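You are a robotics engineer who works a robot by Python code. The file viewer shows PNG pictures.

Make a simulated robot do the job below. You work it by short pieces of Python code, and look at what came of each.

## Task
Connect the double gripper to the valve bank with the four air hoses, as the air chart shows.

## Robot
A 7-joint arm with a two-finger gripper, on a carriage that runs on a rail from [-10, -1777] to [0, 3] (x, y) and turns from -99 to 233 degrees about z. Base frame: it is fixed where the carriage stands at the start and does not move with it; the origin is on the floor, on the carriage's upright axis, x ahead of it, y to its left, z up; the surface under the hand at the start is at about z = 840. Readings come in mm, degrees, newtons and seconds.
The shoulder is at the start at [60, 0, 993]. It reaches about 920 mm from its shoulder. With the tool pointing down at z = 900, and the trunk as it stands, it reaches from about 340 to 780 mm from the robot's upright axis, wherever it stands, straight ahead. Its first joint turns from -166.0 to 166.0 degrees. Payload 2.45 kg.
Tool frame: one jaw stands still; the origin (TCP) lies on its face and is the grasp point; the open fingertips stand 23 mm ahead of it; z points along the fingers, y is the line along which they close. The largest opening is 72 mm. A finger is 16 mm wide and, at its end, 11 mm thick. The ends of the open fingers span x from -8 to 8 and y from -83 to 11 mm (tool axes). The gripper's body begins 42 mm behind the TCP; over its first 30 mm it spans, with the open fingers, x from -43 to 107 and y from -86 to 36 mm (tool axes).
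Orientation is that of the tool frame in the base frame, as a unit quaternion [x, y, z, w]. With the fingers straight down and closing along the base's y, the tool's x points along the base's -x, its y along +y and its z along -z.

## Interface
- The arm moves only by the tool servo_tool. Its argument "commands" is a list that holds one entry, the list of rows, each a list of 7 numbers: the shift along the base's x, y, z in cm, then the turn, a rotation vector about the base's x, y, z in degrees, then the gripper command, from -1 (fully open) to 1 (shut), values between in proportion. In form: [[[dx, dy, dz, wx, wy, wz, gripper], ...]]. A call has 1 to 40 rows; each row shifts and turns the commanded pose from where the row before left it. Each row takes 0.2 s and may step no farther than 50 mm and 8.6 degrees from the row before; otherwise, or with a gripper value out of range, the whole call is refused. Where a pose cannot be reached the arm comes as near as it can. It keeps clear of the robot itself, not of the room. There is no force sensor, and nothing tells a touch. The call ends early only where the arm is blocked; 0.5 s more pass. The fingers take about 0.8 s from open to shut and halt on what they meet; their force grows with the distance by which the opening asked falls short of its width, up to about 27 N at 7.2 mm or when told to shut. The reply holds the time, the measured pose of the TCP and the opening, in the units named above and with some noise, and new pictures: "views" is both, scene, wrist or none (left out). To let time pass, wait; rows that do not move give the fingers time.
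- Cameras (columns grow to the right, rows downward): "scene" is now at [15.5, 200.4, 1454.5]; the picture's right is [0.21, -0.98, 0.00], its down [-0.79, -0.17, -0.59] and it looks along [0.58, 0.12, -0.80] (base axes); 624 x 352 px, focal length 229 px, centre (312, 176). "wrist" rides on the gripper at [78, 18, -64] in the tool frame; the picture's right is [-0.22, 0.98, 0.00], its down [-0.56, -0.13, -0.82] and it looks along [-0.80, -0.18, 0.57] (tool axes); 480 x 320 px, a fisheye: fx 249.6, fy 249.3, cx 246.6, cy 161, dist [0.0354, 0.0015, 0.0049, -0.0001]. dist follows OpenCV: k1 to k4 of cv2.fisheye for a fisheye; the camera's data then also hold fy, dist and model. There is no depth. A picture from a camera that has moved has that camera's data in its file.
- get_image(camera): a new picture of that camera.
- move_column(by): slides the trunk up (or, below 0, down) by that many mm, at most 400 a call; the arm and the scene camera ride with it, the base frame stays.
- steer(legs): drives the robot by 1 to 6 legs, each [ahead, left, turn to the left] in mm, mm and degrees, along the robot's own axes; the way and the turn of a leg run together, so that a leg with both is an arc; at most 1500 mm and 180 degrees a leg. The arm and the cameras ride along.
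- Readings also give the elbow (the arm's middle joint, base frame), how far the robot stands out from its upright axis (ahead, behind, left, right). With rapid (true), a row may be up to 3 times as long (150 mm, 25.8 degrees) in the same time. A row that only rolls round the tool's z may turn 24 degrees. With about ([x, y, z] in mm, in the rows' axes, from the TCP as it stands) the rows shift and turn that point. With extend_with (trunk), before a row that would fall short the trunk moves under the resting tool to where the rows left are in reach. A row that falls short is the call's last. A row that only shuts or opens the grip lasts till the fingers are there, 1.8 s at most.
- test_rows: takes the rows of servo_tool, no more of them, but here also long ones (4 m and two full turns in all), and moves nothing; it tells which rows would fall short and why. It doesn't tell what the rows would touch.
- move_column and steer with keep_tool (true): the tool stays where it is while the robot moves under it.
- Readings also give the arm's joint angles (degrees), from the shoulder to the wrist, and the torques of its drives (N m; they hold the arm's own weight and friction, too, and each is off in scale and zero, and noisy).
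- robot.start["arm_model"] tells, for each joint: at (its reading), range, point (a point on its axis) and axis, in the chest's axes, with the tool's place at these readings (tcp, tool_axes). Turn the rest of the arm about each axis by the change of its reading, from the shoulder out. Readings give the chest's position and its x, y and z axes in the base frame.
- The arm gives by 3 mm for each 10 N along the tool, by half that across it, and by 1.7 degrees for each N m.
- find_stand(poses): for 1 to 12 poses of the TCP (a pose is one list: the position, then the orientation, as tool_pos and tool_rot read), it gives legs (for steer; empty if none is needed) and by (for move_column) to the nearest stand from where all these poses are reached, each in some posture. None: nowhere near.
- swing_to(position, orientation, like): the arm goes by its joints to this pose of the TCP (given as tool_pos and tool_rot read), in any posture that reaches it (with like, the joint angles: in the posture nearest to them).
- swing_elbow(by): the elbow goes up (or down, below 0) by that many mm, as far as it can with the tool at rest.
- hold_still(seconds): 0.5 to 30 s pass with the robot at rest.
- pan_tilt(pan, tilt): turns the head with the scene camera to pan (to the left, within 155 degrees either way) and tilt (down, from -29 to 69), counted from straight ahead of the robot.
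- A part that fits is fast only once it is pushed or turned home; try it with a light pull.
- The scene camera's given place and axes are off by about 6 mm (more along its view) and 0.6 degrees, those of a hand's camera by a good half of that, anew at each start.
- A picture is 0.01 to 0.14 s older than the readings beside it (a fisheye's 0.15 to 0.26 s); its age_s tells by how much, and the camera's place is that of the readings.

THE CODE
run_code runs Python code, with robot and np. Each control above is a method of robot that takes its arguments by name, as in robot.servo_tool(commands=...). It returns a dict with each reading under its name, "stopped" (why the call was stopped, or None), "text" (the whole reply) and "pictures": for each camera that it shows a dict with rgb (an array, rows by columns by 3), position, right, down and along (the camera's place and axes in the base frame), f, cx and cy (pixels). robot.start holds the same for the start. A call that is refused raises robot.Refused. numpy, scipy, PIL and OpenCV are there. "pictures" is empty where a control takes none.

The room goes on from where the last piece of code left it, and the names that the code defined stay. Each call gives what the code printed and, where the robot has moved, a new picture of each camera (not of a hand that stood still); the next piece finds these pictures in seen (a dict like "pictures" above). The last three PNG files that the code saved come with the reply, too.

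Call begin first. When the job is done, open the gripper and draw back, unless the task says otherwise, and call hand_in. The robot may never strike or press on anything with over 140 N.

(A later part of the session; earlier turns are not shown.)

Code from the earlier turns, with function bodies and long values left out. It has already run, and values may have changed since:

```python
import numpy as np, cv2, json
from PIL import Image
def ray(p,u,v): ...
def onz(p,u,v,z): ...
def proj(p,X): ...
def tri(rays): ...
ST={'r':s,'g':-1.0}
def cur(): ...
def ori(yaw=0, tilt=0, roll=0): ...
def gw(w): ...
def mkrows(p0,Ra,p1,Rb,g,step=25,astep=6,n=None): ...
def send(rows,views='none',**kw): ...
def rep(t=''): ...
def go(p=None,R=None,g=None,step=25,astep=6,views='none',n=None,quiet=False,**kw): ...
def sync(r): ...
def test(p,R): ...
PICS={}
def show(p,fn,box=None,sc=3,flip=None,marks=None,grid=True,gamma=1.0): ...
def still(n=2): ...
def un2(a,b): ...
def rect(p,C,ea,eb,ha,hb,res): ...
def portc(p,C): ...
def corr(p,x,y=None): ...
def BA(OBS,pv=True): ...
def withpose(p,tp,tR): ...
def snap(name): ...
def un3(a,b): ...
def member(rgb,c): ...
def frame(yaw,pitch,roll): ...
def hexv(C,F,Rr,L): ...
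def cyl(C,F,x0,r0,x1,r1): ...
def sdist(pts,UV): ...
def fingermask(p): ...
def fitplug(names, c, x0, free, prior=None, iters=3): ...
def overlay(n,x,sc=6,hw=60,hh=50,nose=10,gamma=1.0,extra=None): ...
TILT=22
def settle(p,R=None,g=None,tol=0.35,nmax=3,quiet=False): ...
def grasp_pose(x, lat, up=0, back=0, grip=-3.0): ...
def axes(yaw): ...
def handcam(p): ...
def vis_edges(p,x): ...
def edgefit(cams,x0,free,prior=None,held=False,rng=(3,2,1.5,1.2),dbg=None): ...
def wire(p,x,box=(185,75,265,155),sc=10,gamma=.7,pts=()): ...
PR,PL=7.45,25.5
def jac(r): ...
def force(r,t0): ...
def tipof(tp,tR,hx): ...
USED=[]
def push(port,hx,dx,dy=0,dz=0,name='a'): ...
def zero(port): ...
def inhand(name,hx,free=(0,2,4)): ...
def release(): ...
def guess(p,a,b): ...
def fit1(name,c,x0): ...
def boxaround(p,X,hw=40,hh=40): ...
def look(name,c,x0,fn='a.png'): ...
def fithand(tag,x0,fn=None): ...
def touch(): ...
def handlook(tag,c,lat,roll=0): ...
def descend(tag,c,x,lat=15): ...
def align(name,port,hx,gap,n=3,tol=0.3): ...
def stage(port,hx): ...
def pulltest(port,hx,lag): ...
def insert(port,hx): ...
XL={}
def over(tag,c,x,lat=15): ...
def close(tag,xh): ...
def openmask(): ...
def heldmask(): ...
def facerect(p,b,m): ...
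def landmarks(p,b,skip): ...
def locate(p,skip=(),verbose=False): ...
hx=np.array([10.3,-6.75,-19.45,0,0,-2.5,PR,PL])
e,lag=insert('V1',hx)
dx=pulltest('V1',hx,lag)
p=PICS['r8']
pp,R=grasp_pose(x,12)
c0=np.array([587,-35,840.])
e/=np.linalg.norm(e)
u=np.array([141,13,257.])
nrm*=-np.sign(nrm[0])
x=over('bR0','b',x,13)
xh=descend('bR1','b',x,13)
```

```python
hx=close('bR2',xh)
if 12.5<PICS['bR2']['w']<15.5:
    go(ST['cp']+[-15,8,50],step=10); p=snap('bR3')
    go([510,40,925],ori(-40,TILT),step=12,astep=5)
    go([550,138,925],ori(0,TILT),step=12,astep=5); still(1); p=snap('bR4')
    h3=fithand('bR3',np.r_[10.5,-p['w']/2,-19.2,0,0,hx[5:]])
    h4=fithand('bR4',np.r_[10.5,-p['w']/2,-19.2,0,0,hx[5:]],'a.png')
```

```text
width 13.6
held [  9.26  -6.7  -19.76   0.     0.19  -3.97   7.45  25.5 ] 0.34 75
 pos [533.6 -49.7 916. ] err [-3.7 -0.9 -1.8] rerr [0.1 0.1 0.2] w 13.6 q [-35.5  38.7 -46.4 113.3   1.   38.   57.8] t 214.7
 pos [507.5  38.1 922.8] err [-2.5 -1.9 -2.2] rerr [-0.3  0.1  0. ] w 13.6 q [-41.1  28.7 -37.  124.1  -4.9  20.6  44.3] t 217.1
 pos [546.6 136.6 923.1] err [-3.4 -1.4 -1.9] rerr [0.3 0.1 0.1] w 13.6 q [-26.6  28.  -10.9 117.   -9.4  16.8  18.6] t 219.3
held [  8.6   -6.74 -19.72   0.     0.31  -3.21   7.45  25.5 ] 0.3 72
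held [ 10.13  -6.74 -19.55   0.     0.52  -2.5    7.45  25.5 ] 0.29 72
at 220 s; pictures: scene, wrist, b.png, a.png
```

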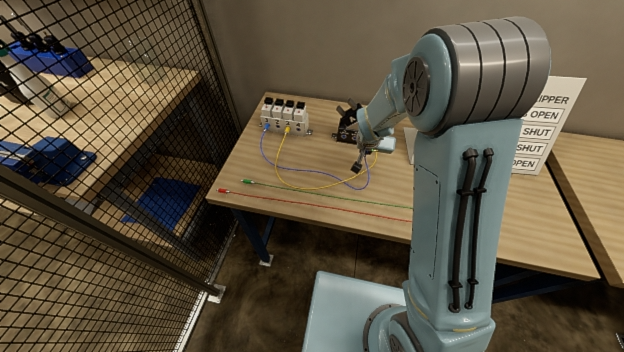

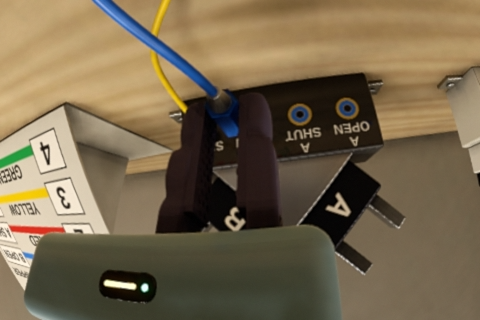

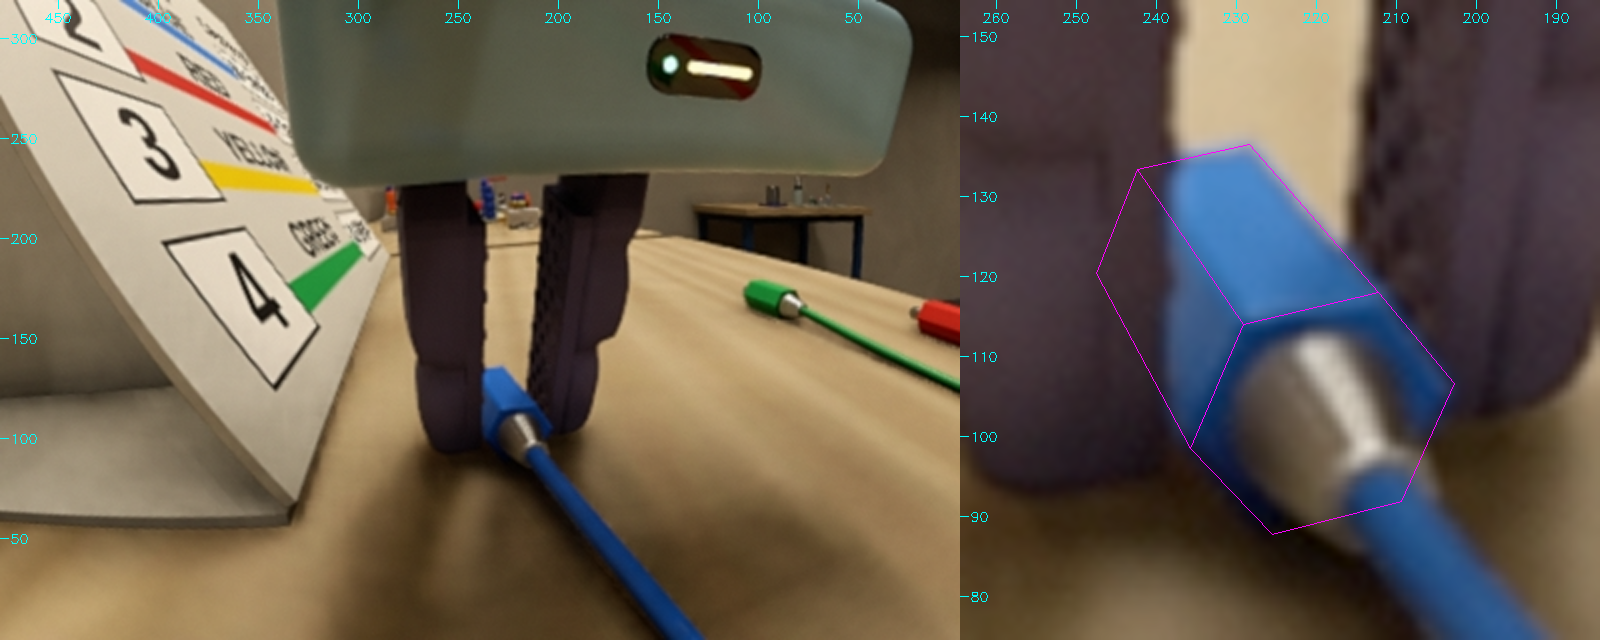

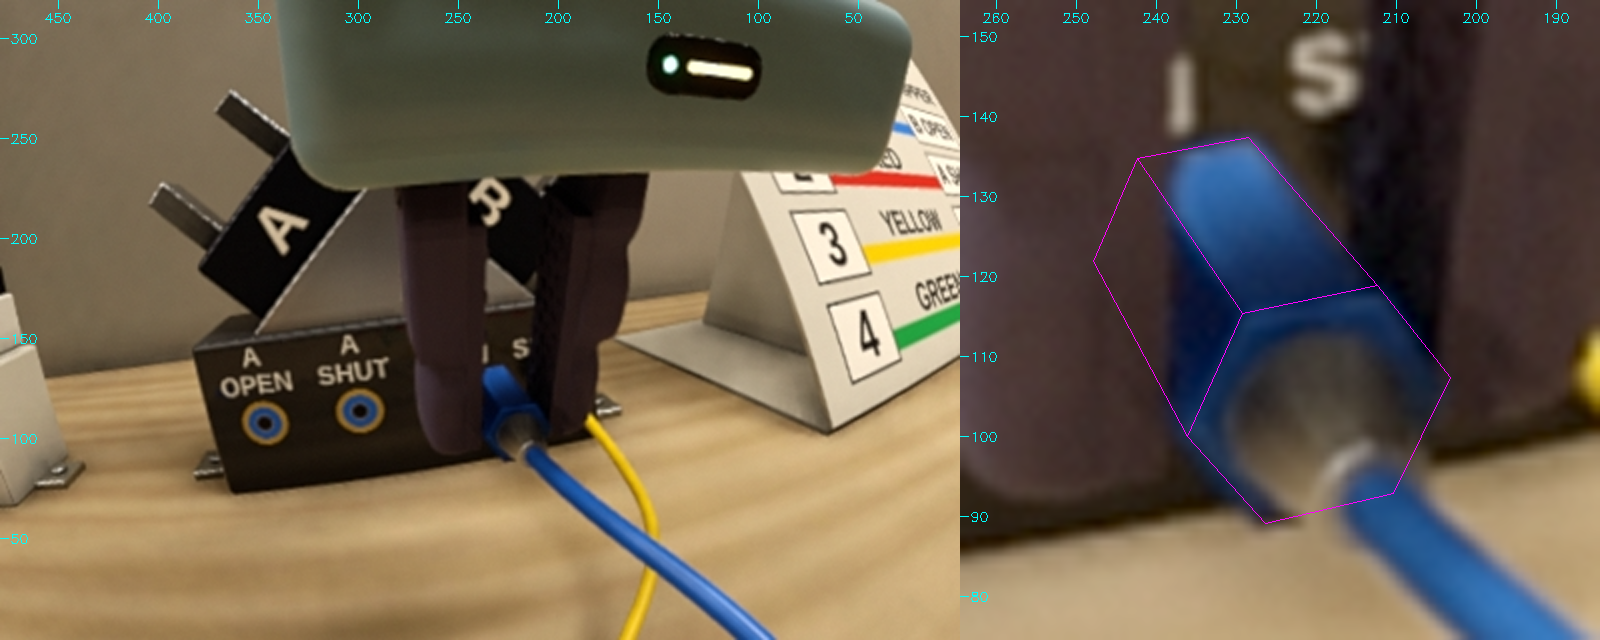

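```python
hx=np.array([9.3,-6.75,-19.65,0,0,-3,PR,PL])
go([585,138,902],step=8)
stage('G3',hx); show(PICS['a'],'a.png',sc=2)
e,lag=insert('G3',hx)
show(PICS['a'],'b.png',(110,60,340,220),5,gamma=.7)
```

```text
pos [582.  137.9 899.7] err [-3.  -0.1 -2.3] rerr [ 0.4  0.1 -0. ] w 13.6 q [-23.3  33.6  -8.9 111.3  -8.7  16.7  17. ] t 221.5
 pos [600.4 134.  892.7] err [-3.4 -1.7 -2.7] rerr [ 0.4  0.1 -0. ] w 13.6 q [-21.4  35.9  -7.8 107.8  -8.8  17.9  15.6] t 222.5
  marks ['ring1', 'txt1', 'ring2', 'txt2'] corr [ 0.42 -0.68  0.52 -0.06 -0.01 -0.01] cost 0.7
tip-port [-7.89 -2.19 -0.02] cp [603.77 135.69 895.45] rot [ 0.3   0.09 -0.05]
  marks ['ring1', 'txt1', 'ring2', 'txt2'] corr [-0.21 -0.32  0.8  -0.03 -0.01  0.01] cost 0.5
tip-port [-2.64  0.1   0.37] cp [608.65 137.63 895.46] rot [-0.07 -0.02  0.23]
  marks ['ring1', 'txt1', 'ring2', 'txt2'] corr [-0.26 -0.21  0.72 -0.02 -0.01  0.01] cost 0.4
tip-port [-2.79  0.21  0.19] cp [608.29 137.27 895.09] rot [-0.06 -0.02  0.24]
  marks ['ring1', 'txt1', 'ring2', 'txt2'] corr [-0.26 -0.48  0.72 -0.02 -0.    0.  ] cost 0.6
tip-port [-3.3  -0.36 -0.01] cp [608.09 136.81 894.89] rot [-0.07 -0.02  0.23]
cpx 609.6 tip-port [-2.3 -0.3  0.1] lag [ 0.5 -0.1 -0.1] F [-0.2 -0.   0.4] rot [-0.1 -0.   0.2] w 13.6
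cpx 611.1 tip-port [-0.7  0.1  0.1] lag [ 0.4 -0.4 -0.1] F [-0.7 -0.1  0.6] rot [-0.1 -0.   0.2] w 13.6
cpx 612.6 tip-port [ 0.3 -0.2  0. ] lag [ 0.9 -0.2 -0. ] F [-0.   0.5 -0.1] rot [-0.1 -0.   0.2] w 13.6
cpx 614.1 tip-port [ 1.2 -0.2 -0. ] lag [ 1.5 -0.1 -0.1] F [-2.2  1.5 -0.2] rot [-0.   0.1  0.3] w 13.6
cpx 615.6 tip-port [ 2.3 -0.2 -0. ] lag [ 1.8 -0.1 -0.1] F [-3.3  1.7 -0.9] rot [-0.   0.1  0.2] w 13.6
cpx 617.1 tip-port [ 3.5 -0.2  0. ] lag [ 2.  -0.2 -0.3] F [-5.4  1.  -0.8] rot [-0.1  0.4  0.1] w 13.6
cpx 618.6 tip-port [ 4.1 -0.2  0.1] lag [ 2.9 -0.2 -0.3] F [-7.7  0.8 -0.4] rot [-0.1  0.4  0.1] w 13.6
cpx 620.1 tip-port [ 4.8 -0.2 -0. ] lag [ 3.6 -0.3 -0.3] F [-10.1   0.1  -0.2] rot [-0.1  0.6  0. ] w 13.6
cpx 621.6 tip-port [ 5.3 -0.3  0. ] lag [ 4.6 -0.3 -0.4] F [-12.6  -0.5   0. ] rot [-0.1  0.7 -0. ] w 13.6
cpx 623.1 tip-port [ 8.  -0.3 -0. ] lag [ 3.4 -0.3 -0.3] F [-10.9  -0.5   0.3] rot [-0.1  0.6 -0. ] w 13.6
cpx 624.6 tip-port [ 8.9 -0.3 -0. ] lag [ 4.1 -0.2 -0.3] F [-10.6  -0.    0.3] rot [-0.1  0.6  0.1] w 13.6
cpx 626.1 tip-port [ 9.6 -0.3 -0.1] lag [ 4.8 -0.3 -0.3] F [-14.7  -0.7  -0. ] rot [-0.1  0.7 -0. ] w 13.6
cpx 627.6 tip-port [ 9.5 -0.3  0. ] lag [ 6.4 -0.3 -0.4] F [-17.6  -1.3   0. ] rot [-0.2  0.7 -0.2] w 13.6
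cpx 629.1 tip-port [ 9.5 -0.4 -0.2] lag [ 7.7 -0.4 -0.5] F [-22.3  -0.5  -0.5] rot [-0.2  1.3 -0.4] w 13.6
bottomed
in hand [ 10.21  -6.75 -19.67   0.     1.44  -3.     7.45  25.5 ]
at 237 s; pictures: scene, wrist, a.png, b.png
```

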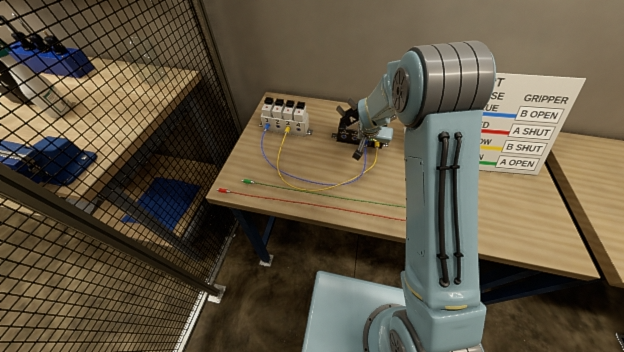

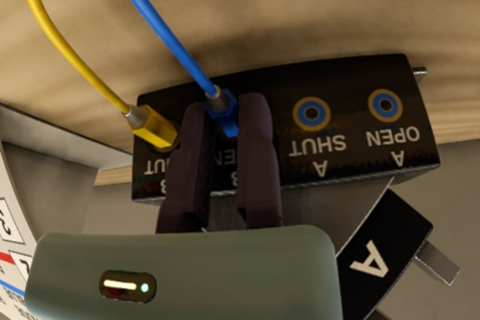

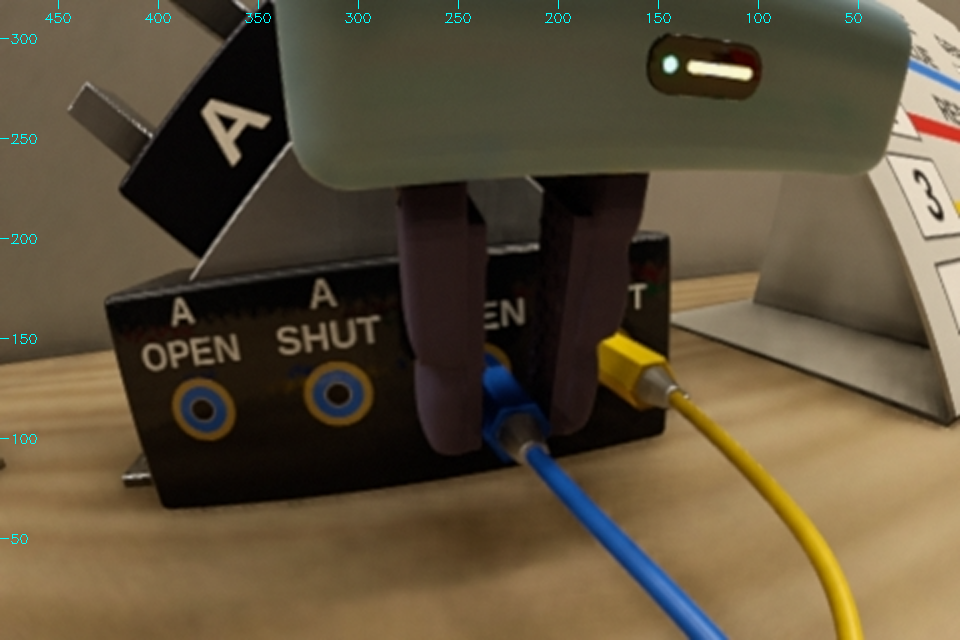

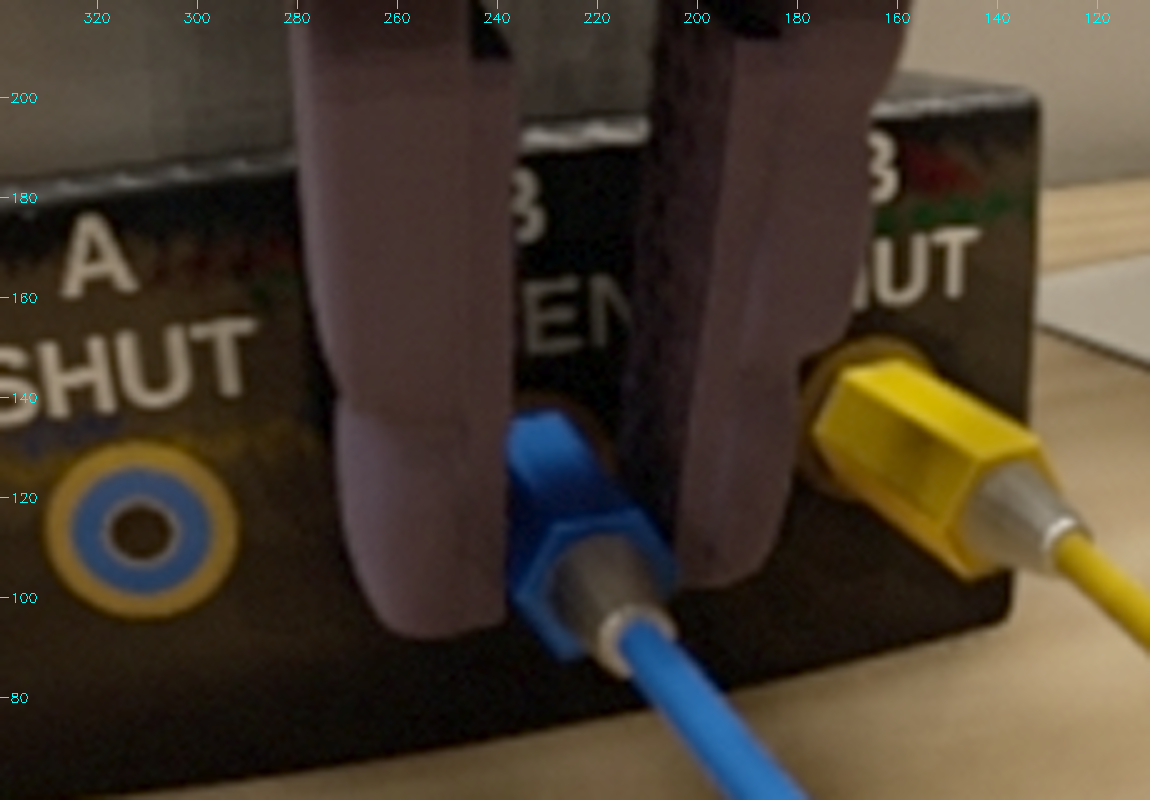

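```python
dx=pulltest('G3',hx,lag); print('moved',dx)
if dx>-0.6:
    release(); USED.append('G3')
    go([430,280,1030],ori(0,-18),step=30); p=snap('r9'); show(p,'a.png')
    go([385,430,935],ori(92,10),gw(32),step=25); p=snap('r10'); show(p,'b.png')
```

```text
cpx 621.4 tip-port [ 9.8 -0.3 -0.1] lag [ 0.2 -0.2  0. ] F [ 1.1  0.  -1.6] rot [-0.1  0.2  0.1] w 13.6
cpx 618.7 tip-port [ 9.7 -0.3 -0.1] lag [-2.3 -0.2  0.2] F [ 7.9 -0.6 -2.6] rot [-0.2 -0.1  0.1] w 13.6
in hand [ 10.    -6.75 -19.56   0.     1.66  -3.     7.45  25.5 ]
cpx 621.0 tip-port [ 9.6 -0.3 -0.2] lag [-0.  -0.1  0. ] F [-0.3  0.  -2.7] rot [-0.1  0.2  0.1] w 13.6
moved -0.08208632455114184
 pos [567.9 139.1 947.7] err [-4.1 -1.2 -2.2] rerr [-0.   0.2  0.1] w 22.2 q [-25.1  27.6  -9.8 111.6 -11.1  23.5  15.6] t 244.3
 pos [ 425.4  279.4 1027.2] err [-4.6 -0.6 -2.8] rerr [ 0.  -0.1  0.1] w 22.2 q [-32.9  25.8   1.   96.4 -15.4  86.8   4.3] t 246.3
 pos [381.2 429.9 934.3] err [-3.8 -0.1 -0.7] rerr [-0.1 -0.   0.2] w 31.6 q [-34.9  35.   23.2 101.1 -22.7  45.1 -42.5] t 250.2
at 250 s; pictures: scene, wrist, a.png, b.png
```

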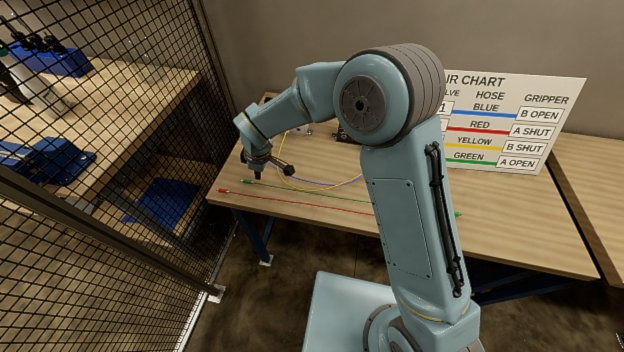

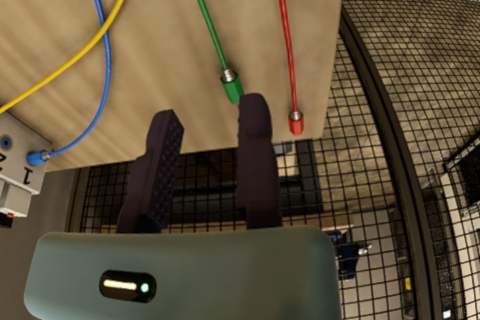

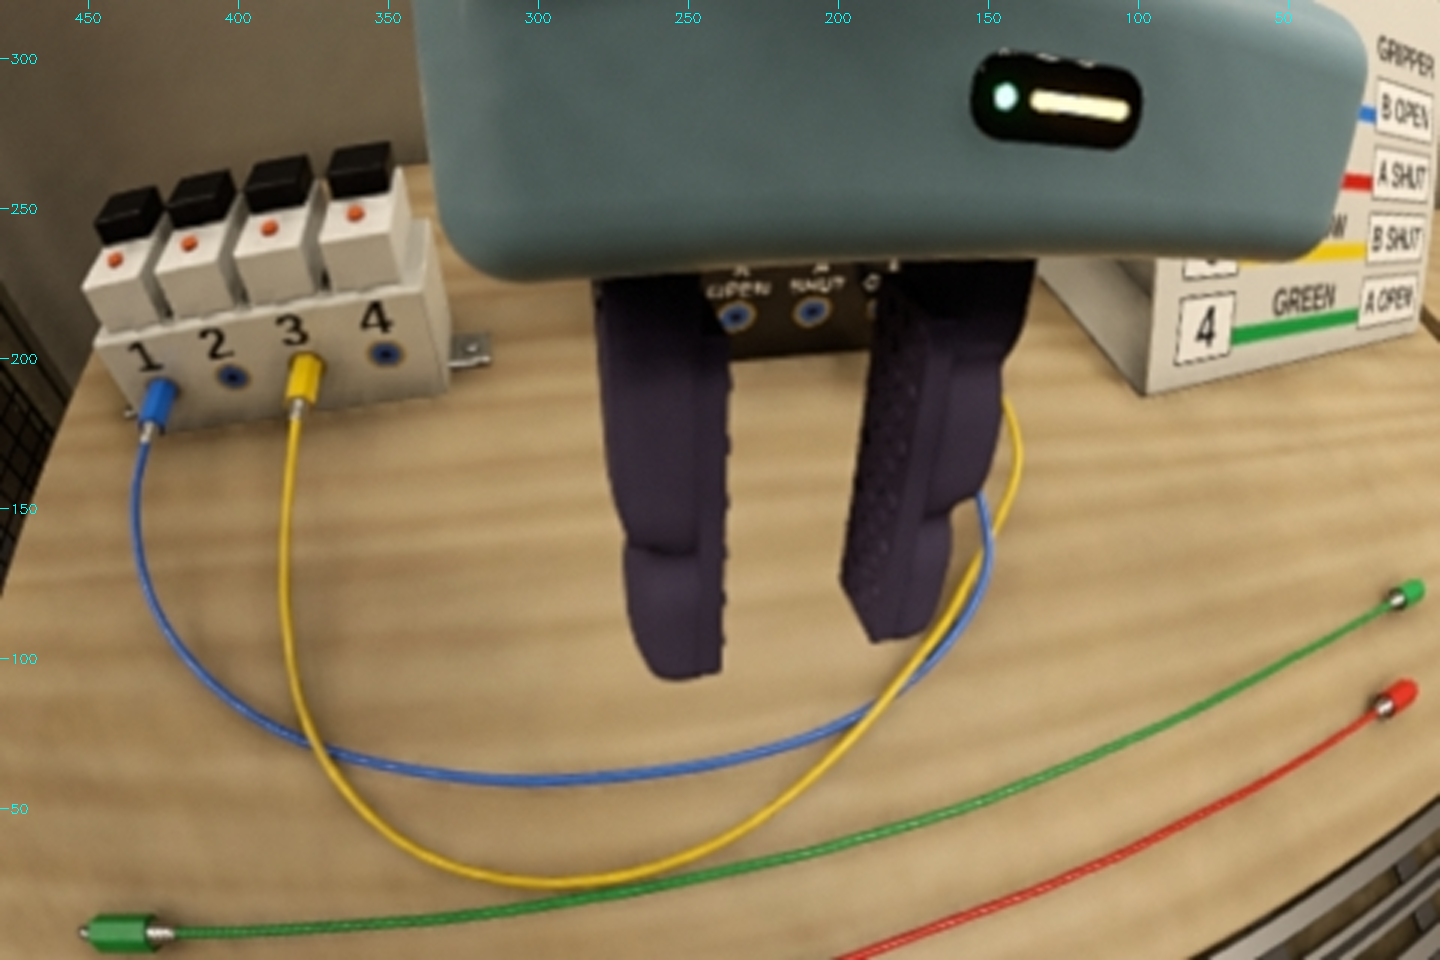

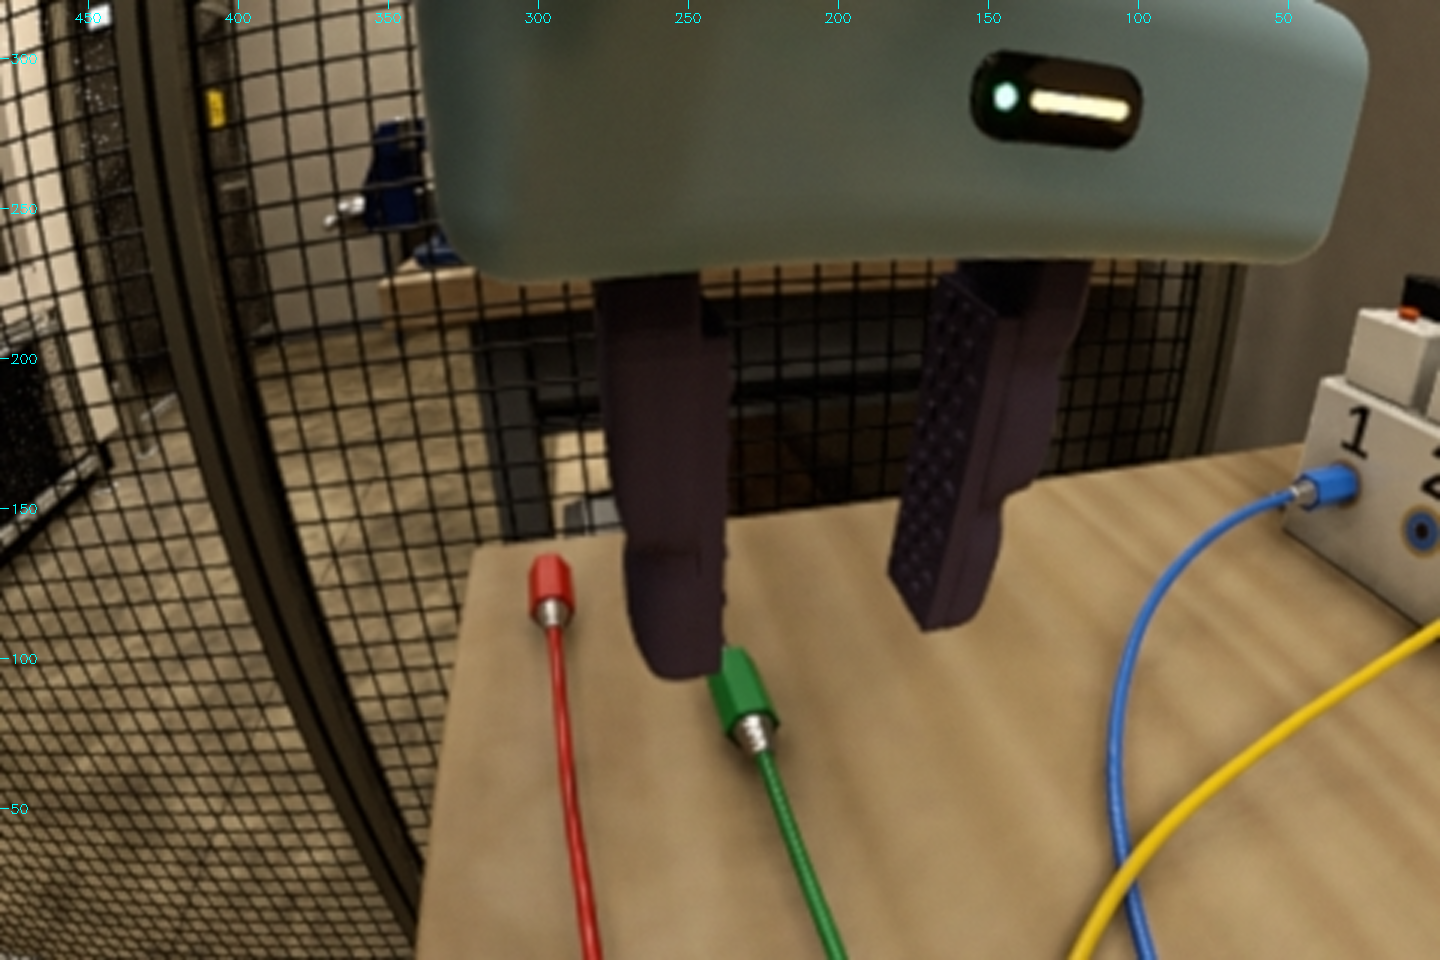

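```python
x=fit1('r10','g',XL['g']); x[5]=0
x=over('gL0','g',x)
xh=descend('gL1','g',x)
```

```text
r10 g [395.89 492.89  96.94] 0.25 edge [396.7  488.7   91.42   7.89] 0.24 64
[382.1 473.1 895.3] every row is in reach
 pos [381.7 474.6 894.9] err [-4.1  1.2 -1.3] rerr [-0.2  0.1 -0. ] w 31.6 q [-32.8  41.4  27.2 101.6 -15.9  27.1 -39.1] t 252.2
gL0 g [395.96 490.43  92.03] 0.2 edge [395.88 489.95  91.68  -0.49] 0.25 161
  touch [(np.float64(869.1), np.float64(0.1)), (np.float64(868.1), np.float64(0.2)), (np.float64(867.1), np.float64(-0.7)), (np.float64(866.1), np.float64(2.9)), (np.float64(865.1), np.float64(5.8))] z 865.2
in hand frame [  8.46 -13.28 -18.7   -0.74   0.    -2.55   7.45  25.5 ] 0.29 131
at 260 s; pictures: scene, wrist, c.png, a.png
```

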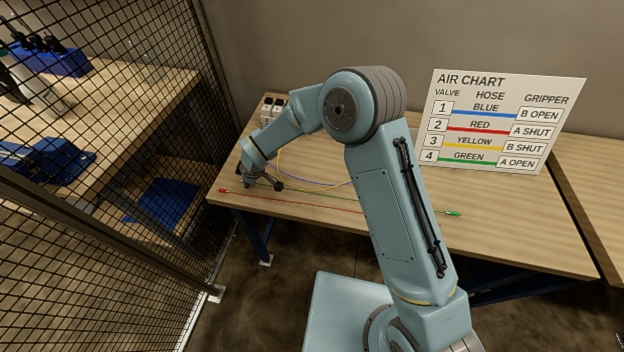

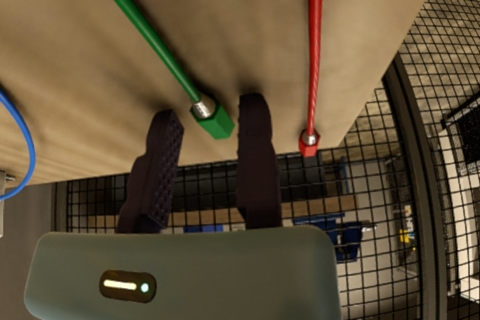

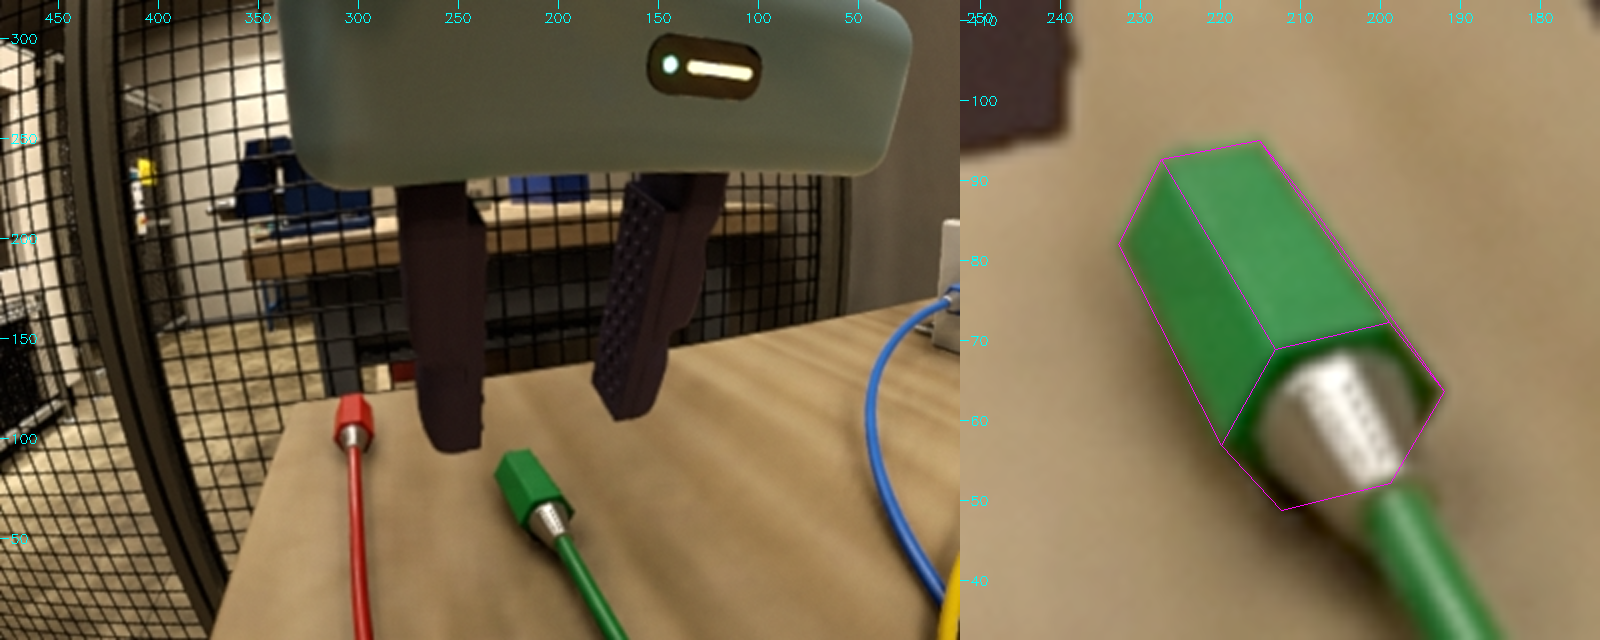

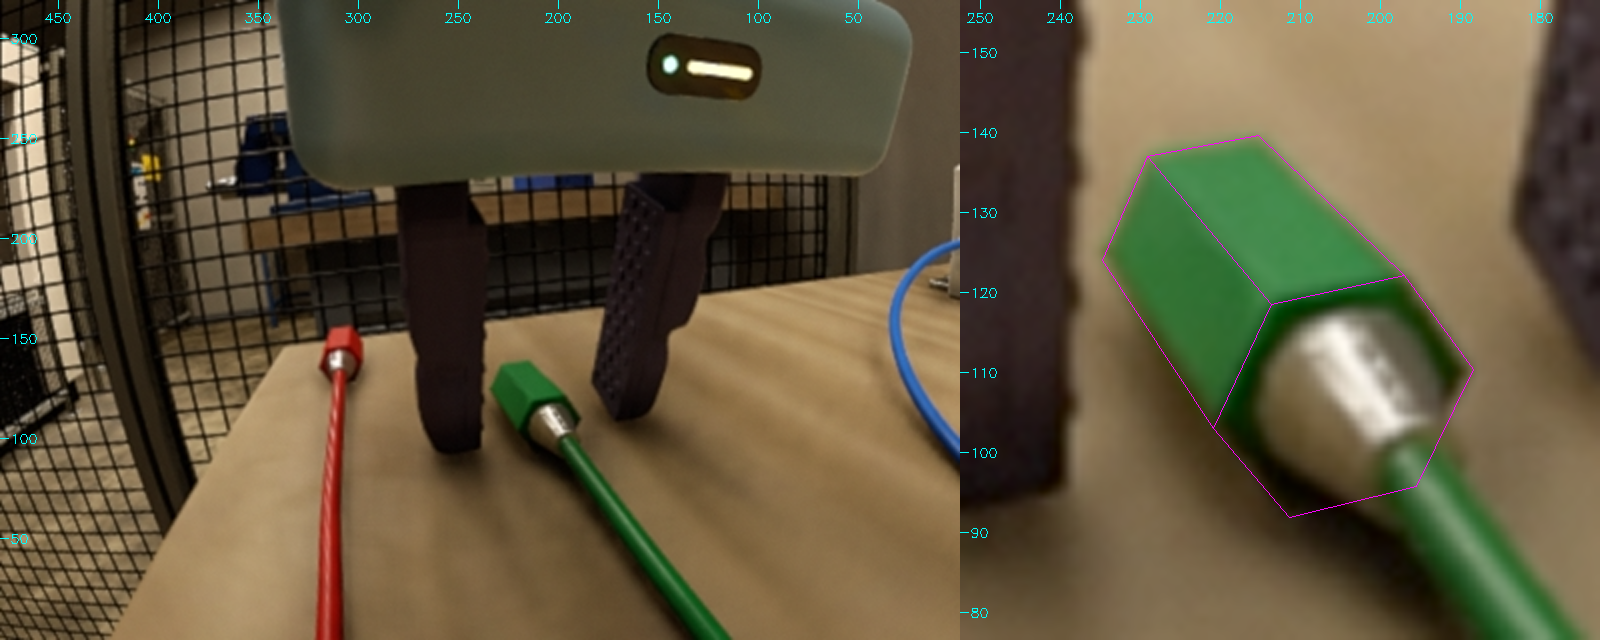

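```python
hx=close('gL2',xh)
if 12.5<PICS['gL2']['w']<15.5:
    go(ST['cp']+[5,0,70],step=10); p=snap('gL3')
    go([510,455,945],ori(60,TILT),step=12,astep=5)
    go([565,387,925],ori(0,TILT),step=12,astep=5); still(1); p=snap('gL4')
    h3=fithand('gL3',np.r_[10.5,-p['w']/2,-19.2,0,0,hx[5:]])
    h4=fithand('gL4',np.r_[10.5,-p['w']/2,-19.2,0,0,hx[5:]],'a.png')
```

```text
width 13.4
held [ 11.54  -6.58 -19.84   0.     0.17  -2.19   7.45  25.5 ] 0.23 76
 pos [391.5 478.9 936.6] err [-3.4  0.6 -1.1] rerr [-0.2  0.1 -0. ] w 13.4 q [-31.7  38.6  28.7  98.  -16.6  34.4 -41.3] t 265.3
 pos [506.9 454.6 942.3] err [-3.1 -0.4 -2.7] rerr [-0.   0.1  0.1] w 13.4 q [-35.4  40.9  13.5  87.  -14.6  36.9 -21.8] t 268.1
 pos [561.7 386.8 922.5] err [-3.3 -0.2 -2.5] rerr [0.1 0.1 0. ] w 13.4 q [-54.1  44.4 -20.4  85.7 -10.5  40.5  30.9] t 271.0
held [ 11.26  -6.63 -19.55   0.     0.82  -2.88   7.45  25.5 ] 0.27 68
held [ 11.81  -6.62 -19.88   0.    -0.28  -3.04   7.45  25.5 ] 0.3 75
at 272 s; pictures: scene, wrist, b.png, a.png
```

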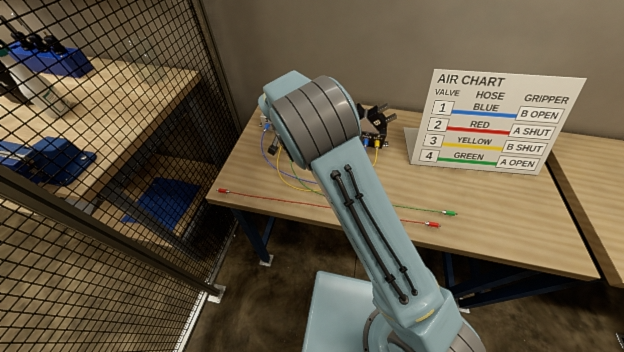

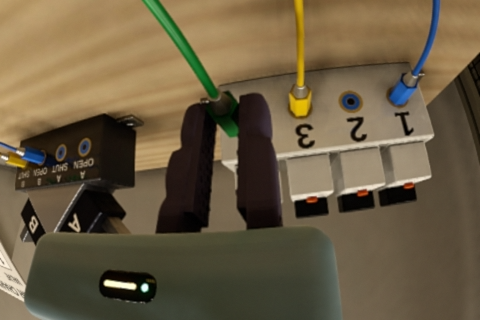

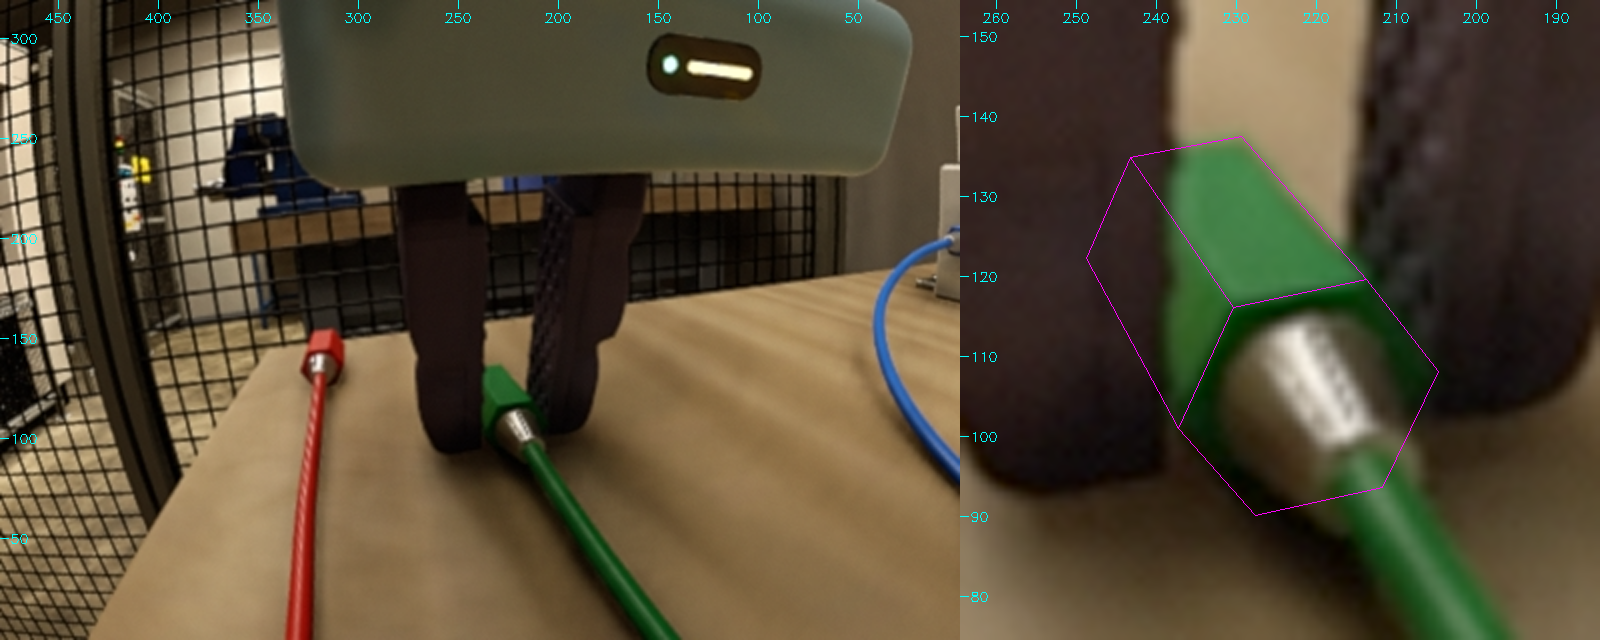

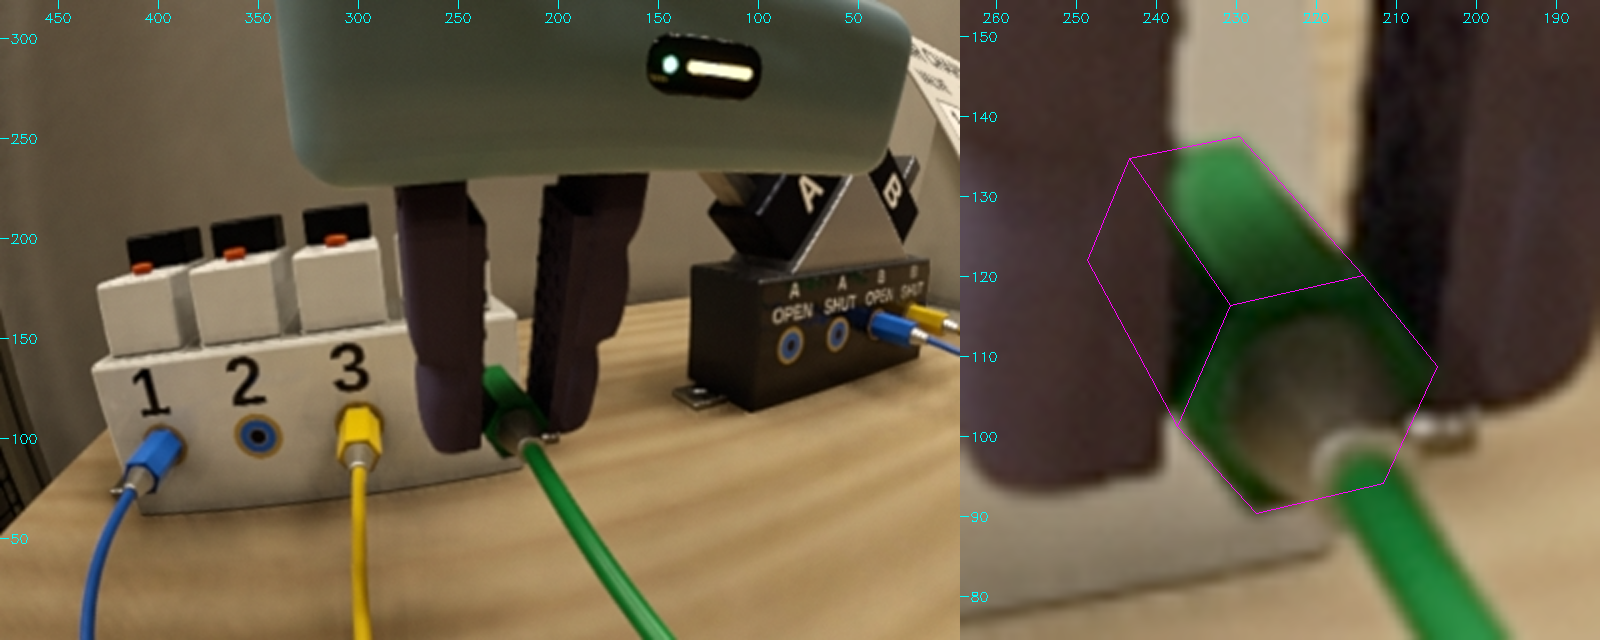

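```python
hx=np.array([11.5,-6.65,-19.75,0,0,-2.7,PR,PL])
go([588,387,902],step=8)
stage('V4',hx); show(PICS['a'],'a.png',sc=2)
e,lag=insert('V4',hx)
show(PICS['a'],'b.png',(130,60,360,220),5,gamma=.7)
```

```text
pos [584.1 385.7 899.5] err [-3.9 -1.3 -2.5] rerr [0.1 0.1 0.1] w 13.4 q [-51.4  48.1 -19.2  82.3  -9.7  39.7  29.7] t 272.9
 pos [602.1 386.7 893.7] err [-1.7 -0.3 -1.8] rerr [0.1 0.1 0.1] w 13.4 q [-49.8  50.2 -18.6  78.9  -9.6  40.8  28.5] t 274.0
  marks ['txt1', 'ring2', 'txt2', 'txt3'] corr [-2.16 -0.08 -0.8   0.01  0.    0.06] cost 3.4
tip-port [-7.93  0.87 -0.01] cp [603.85 387.04 895.53] rot [0.12 0.1  0.08]
  marks ['txt1', 'ring2', 'txt2', 'txt3'] corr [-0.05  1.07  0.6   0.08 -0.01  0.03] cost 1.8
tip-port [-2.32 -0.57  0.29] cp [608.78 385.92 895.54] rot [0.19 0.09 0.05]
  marks ['txt1', 'ring2', 'txt2', 'txt3'] corr [-1.04  0.06  0.36  0.02 -0.01  0.04] cost 1.3
tip-port [-3.51  0.11  0.16] cp [608.1  386.24 895.25] rot [0.13 0.09 0.06]
  marks ['txt1', 'ring2', 'txt2', 'txt3'] corr [-0.21  0.19  0.22  0.04 -0.01  0.02] cost 0.8
tip-port [-3.28 -0.97  0.12] cp [608.61 385.88 895.09] rot [0.15 0.09 0.04]
cpx 610.1 tip-port [-2.  -0.5 -0.2] lag [ 0.2 -0.5  0.3] F [ 1.3  0.7 -1.2] rot [0.2 0.1 0. ] w 13.4
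cpx 611.6 tip-port [-0.1 -0.  -0.3] lag [-0.2 -0.9  0.4] F [-1.1 -0.4  1.2] rot [0.2 0.1 0. ] w 13.4
cpx 613.1 tip-port [ 0.7 -0.2 -0.1] lag [ 0.5 -0.8  0.2] F [-0.6 -0.6  0. ] rot [0.2 0.2 0. ] w 13.4
cpx 614.6 tip-port [ 1.9 -0.2 -0.1] lag [ 0.8 -0.8  0.1] F [-3.4 -0.7  0.1] rot [0.2 0.3 0. ] w 13.4
cpx 616.1 tip-port [ 3.  -0.2 -0. ] lag [ 1.1 -0.8 -0.1] F [-5.9 -0.5 -2.3] rot [0.1 0.6 0. ] w 13.4
cpx 617.6 tip-port [ 3.7 -0.2 -0. ] lag [ 1.8 -0.8 -0.1] F [-6.4 -0.4 -3. ] rot [ 0.2  0.5 -0. ] w 13.4
cpx 619.1 tip-port [ 4.6 -0.2 -0.1] lag [ 2.4 -0.8 -0.1] F [-9.6 -1.6 -0.7] rot [ 0.1  0.5 -0.1] w 13.4
cpx 620.6 tip-port [ 4.9 -0.2 -0. ] lag [ 3.7 -0.8 -0.1] F [-11.1  -0.9  -0.6] rot [ 0.2  0.5 -0.1] w 13.4
cpx 622.1 tip-port [ 5.8 -0.2 -0.1] lag [ 4.2 -0.8 -0.2] F [-13.7  -1.1  -0. ] rot [0.1 0.8 0.1] w 13.4
cpx 623.6 tip-port [ 8.4 -0.2 -0. ] lag [ 3.1 -0.8 -0.2] F [-10.1  -0.6  -0.3] rot [ 0.1  0.7 -0. ] w 13.4
cpx 625.1 tip-port [ 9.7 -0.2 -0.1] lag [ 3.4 -0.8 -0.1] F [-10.1  -0.3  -0.7] rot [ 0.1  0.7 -0. ] w 13.4
cpx 626.6 tip-port [ 9.8 -0.1 -0.1] lag [ 4.7 -1.  -0.2] F [-17.   -2.5  -0.3] rot [ 0.1  0.8 -0.2] w 13.4
cpx 628.1 tip-port [ 9.7 -0.1 -0.1] lag [ 6.2 -1.1 -0.3] F [-20.   -3.7  -0.3] rot [ 0.   1.  -0.3] w 13.4
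bottomed
in hand [ 11.91  -6.65 -19.6    0.     1.61  -2.7    7.45  25.5 ]
at 288 s; pictures: scene, wrist, a.png, b.png
```

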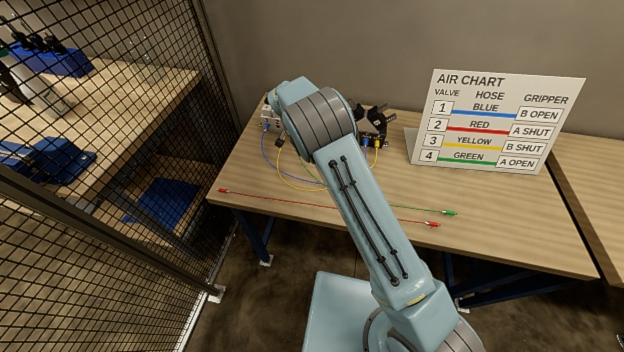

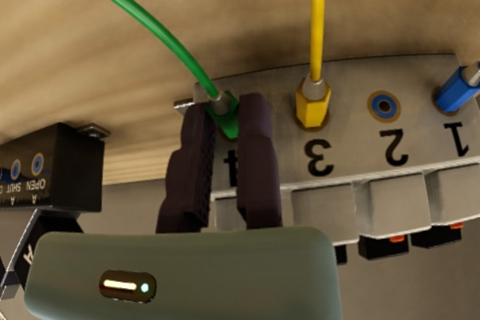

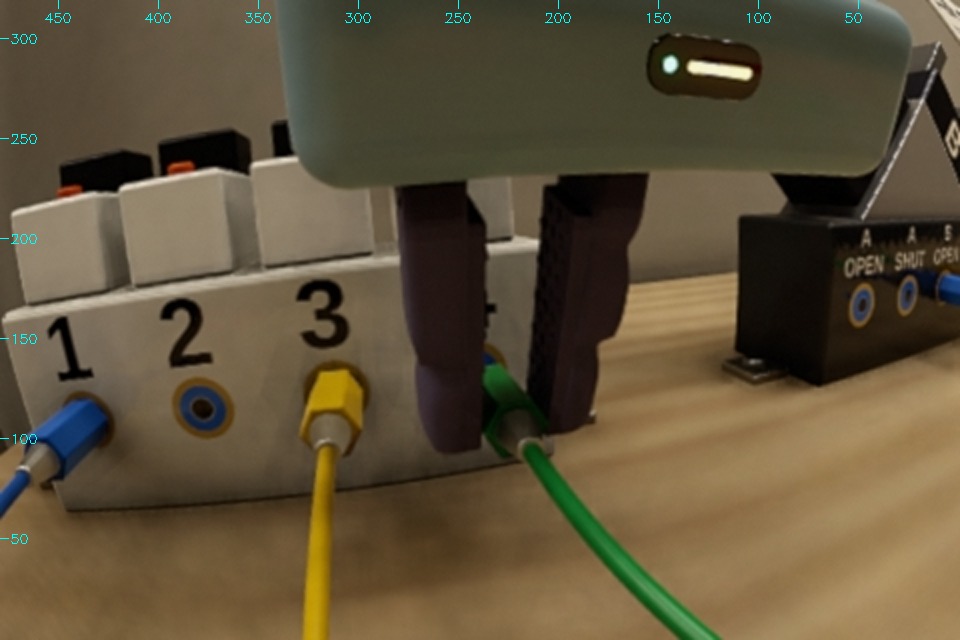

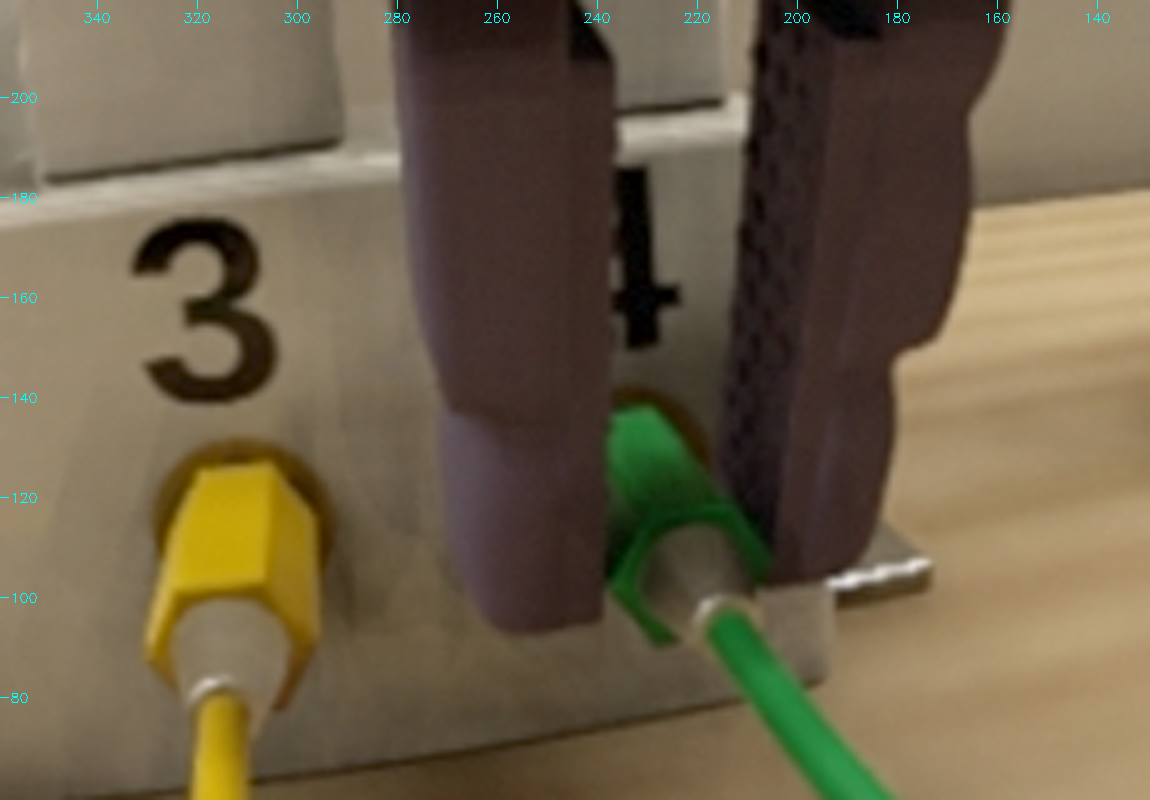

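```python
dx=pulltest('V4',hx,lag); print('moved',dx)
if dx>-0.6:
    release(); USED.append('V4')
    go([470,200,990],ori(-30,10),step=30)
    go([440,-60,940],ori(-90,10),gw(32),step=25); p=snap('r11'); show(p,'b.png')
```

```text
cpx 621.9 tip-port [ 9.7 -0.1 -0. ] lag [ 0.3 -0.8  0.1] F [-2.4  1.   1.1] rot [0.2 0.2 0.1] w 13.4
cpx 619.1 tip-port [ 9.6 -0.2  0.1] lag [-2.3 -0.7  0.2] F [ 5.6  2.8 -1.2] rot [ 0.2 -0.2  0.2] w 13.4
in hand [ 12.    -6.65 -19.66   0.     1.88  -2.7    7.45  25.5 ]
cpx 621.4 tip-port [ 9.8 -0.1 -0.1] lag [-0.3 -0.8  0.2] F [-2.7 -0.4 -0.1] rot [0.2 0.2 0.1] w 13.4
moved -0.07208390359414807
 pos [568.1 390.5 948.1] err [-4.3  1.1 -2. ] rerr [ 0.   0.1 -0. ] w 22.6 q [-53.5  43.3 -20.2  82.7 -12.   45.2  29. ] t 294.8
 pos [466.5 197.8 986.4] err [-3.5 -2.2 -3.6] rerr [-0.2  0.1  0.3] w 22.6 q [-53.7  22.3 -30.7 113.6  -8.1  48.1  39.3] t 296.8
 pos [435.6 -60.2 939.3] err [-4.4 -0.2 -0.7] rerr [ 0.1 -0.2  0.1] w 31.7 q [-34.6  25.  -48.1 128.    5.8  39.   56.3] t 299.5
at 300 s; pictures: scene, wrist, b.png
```

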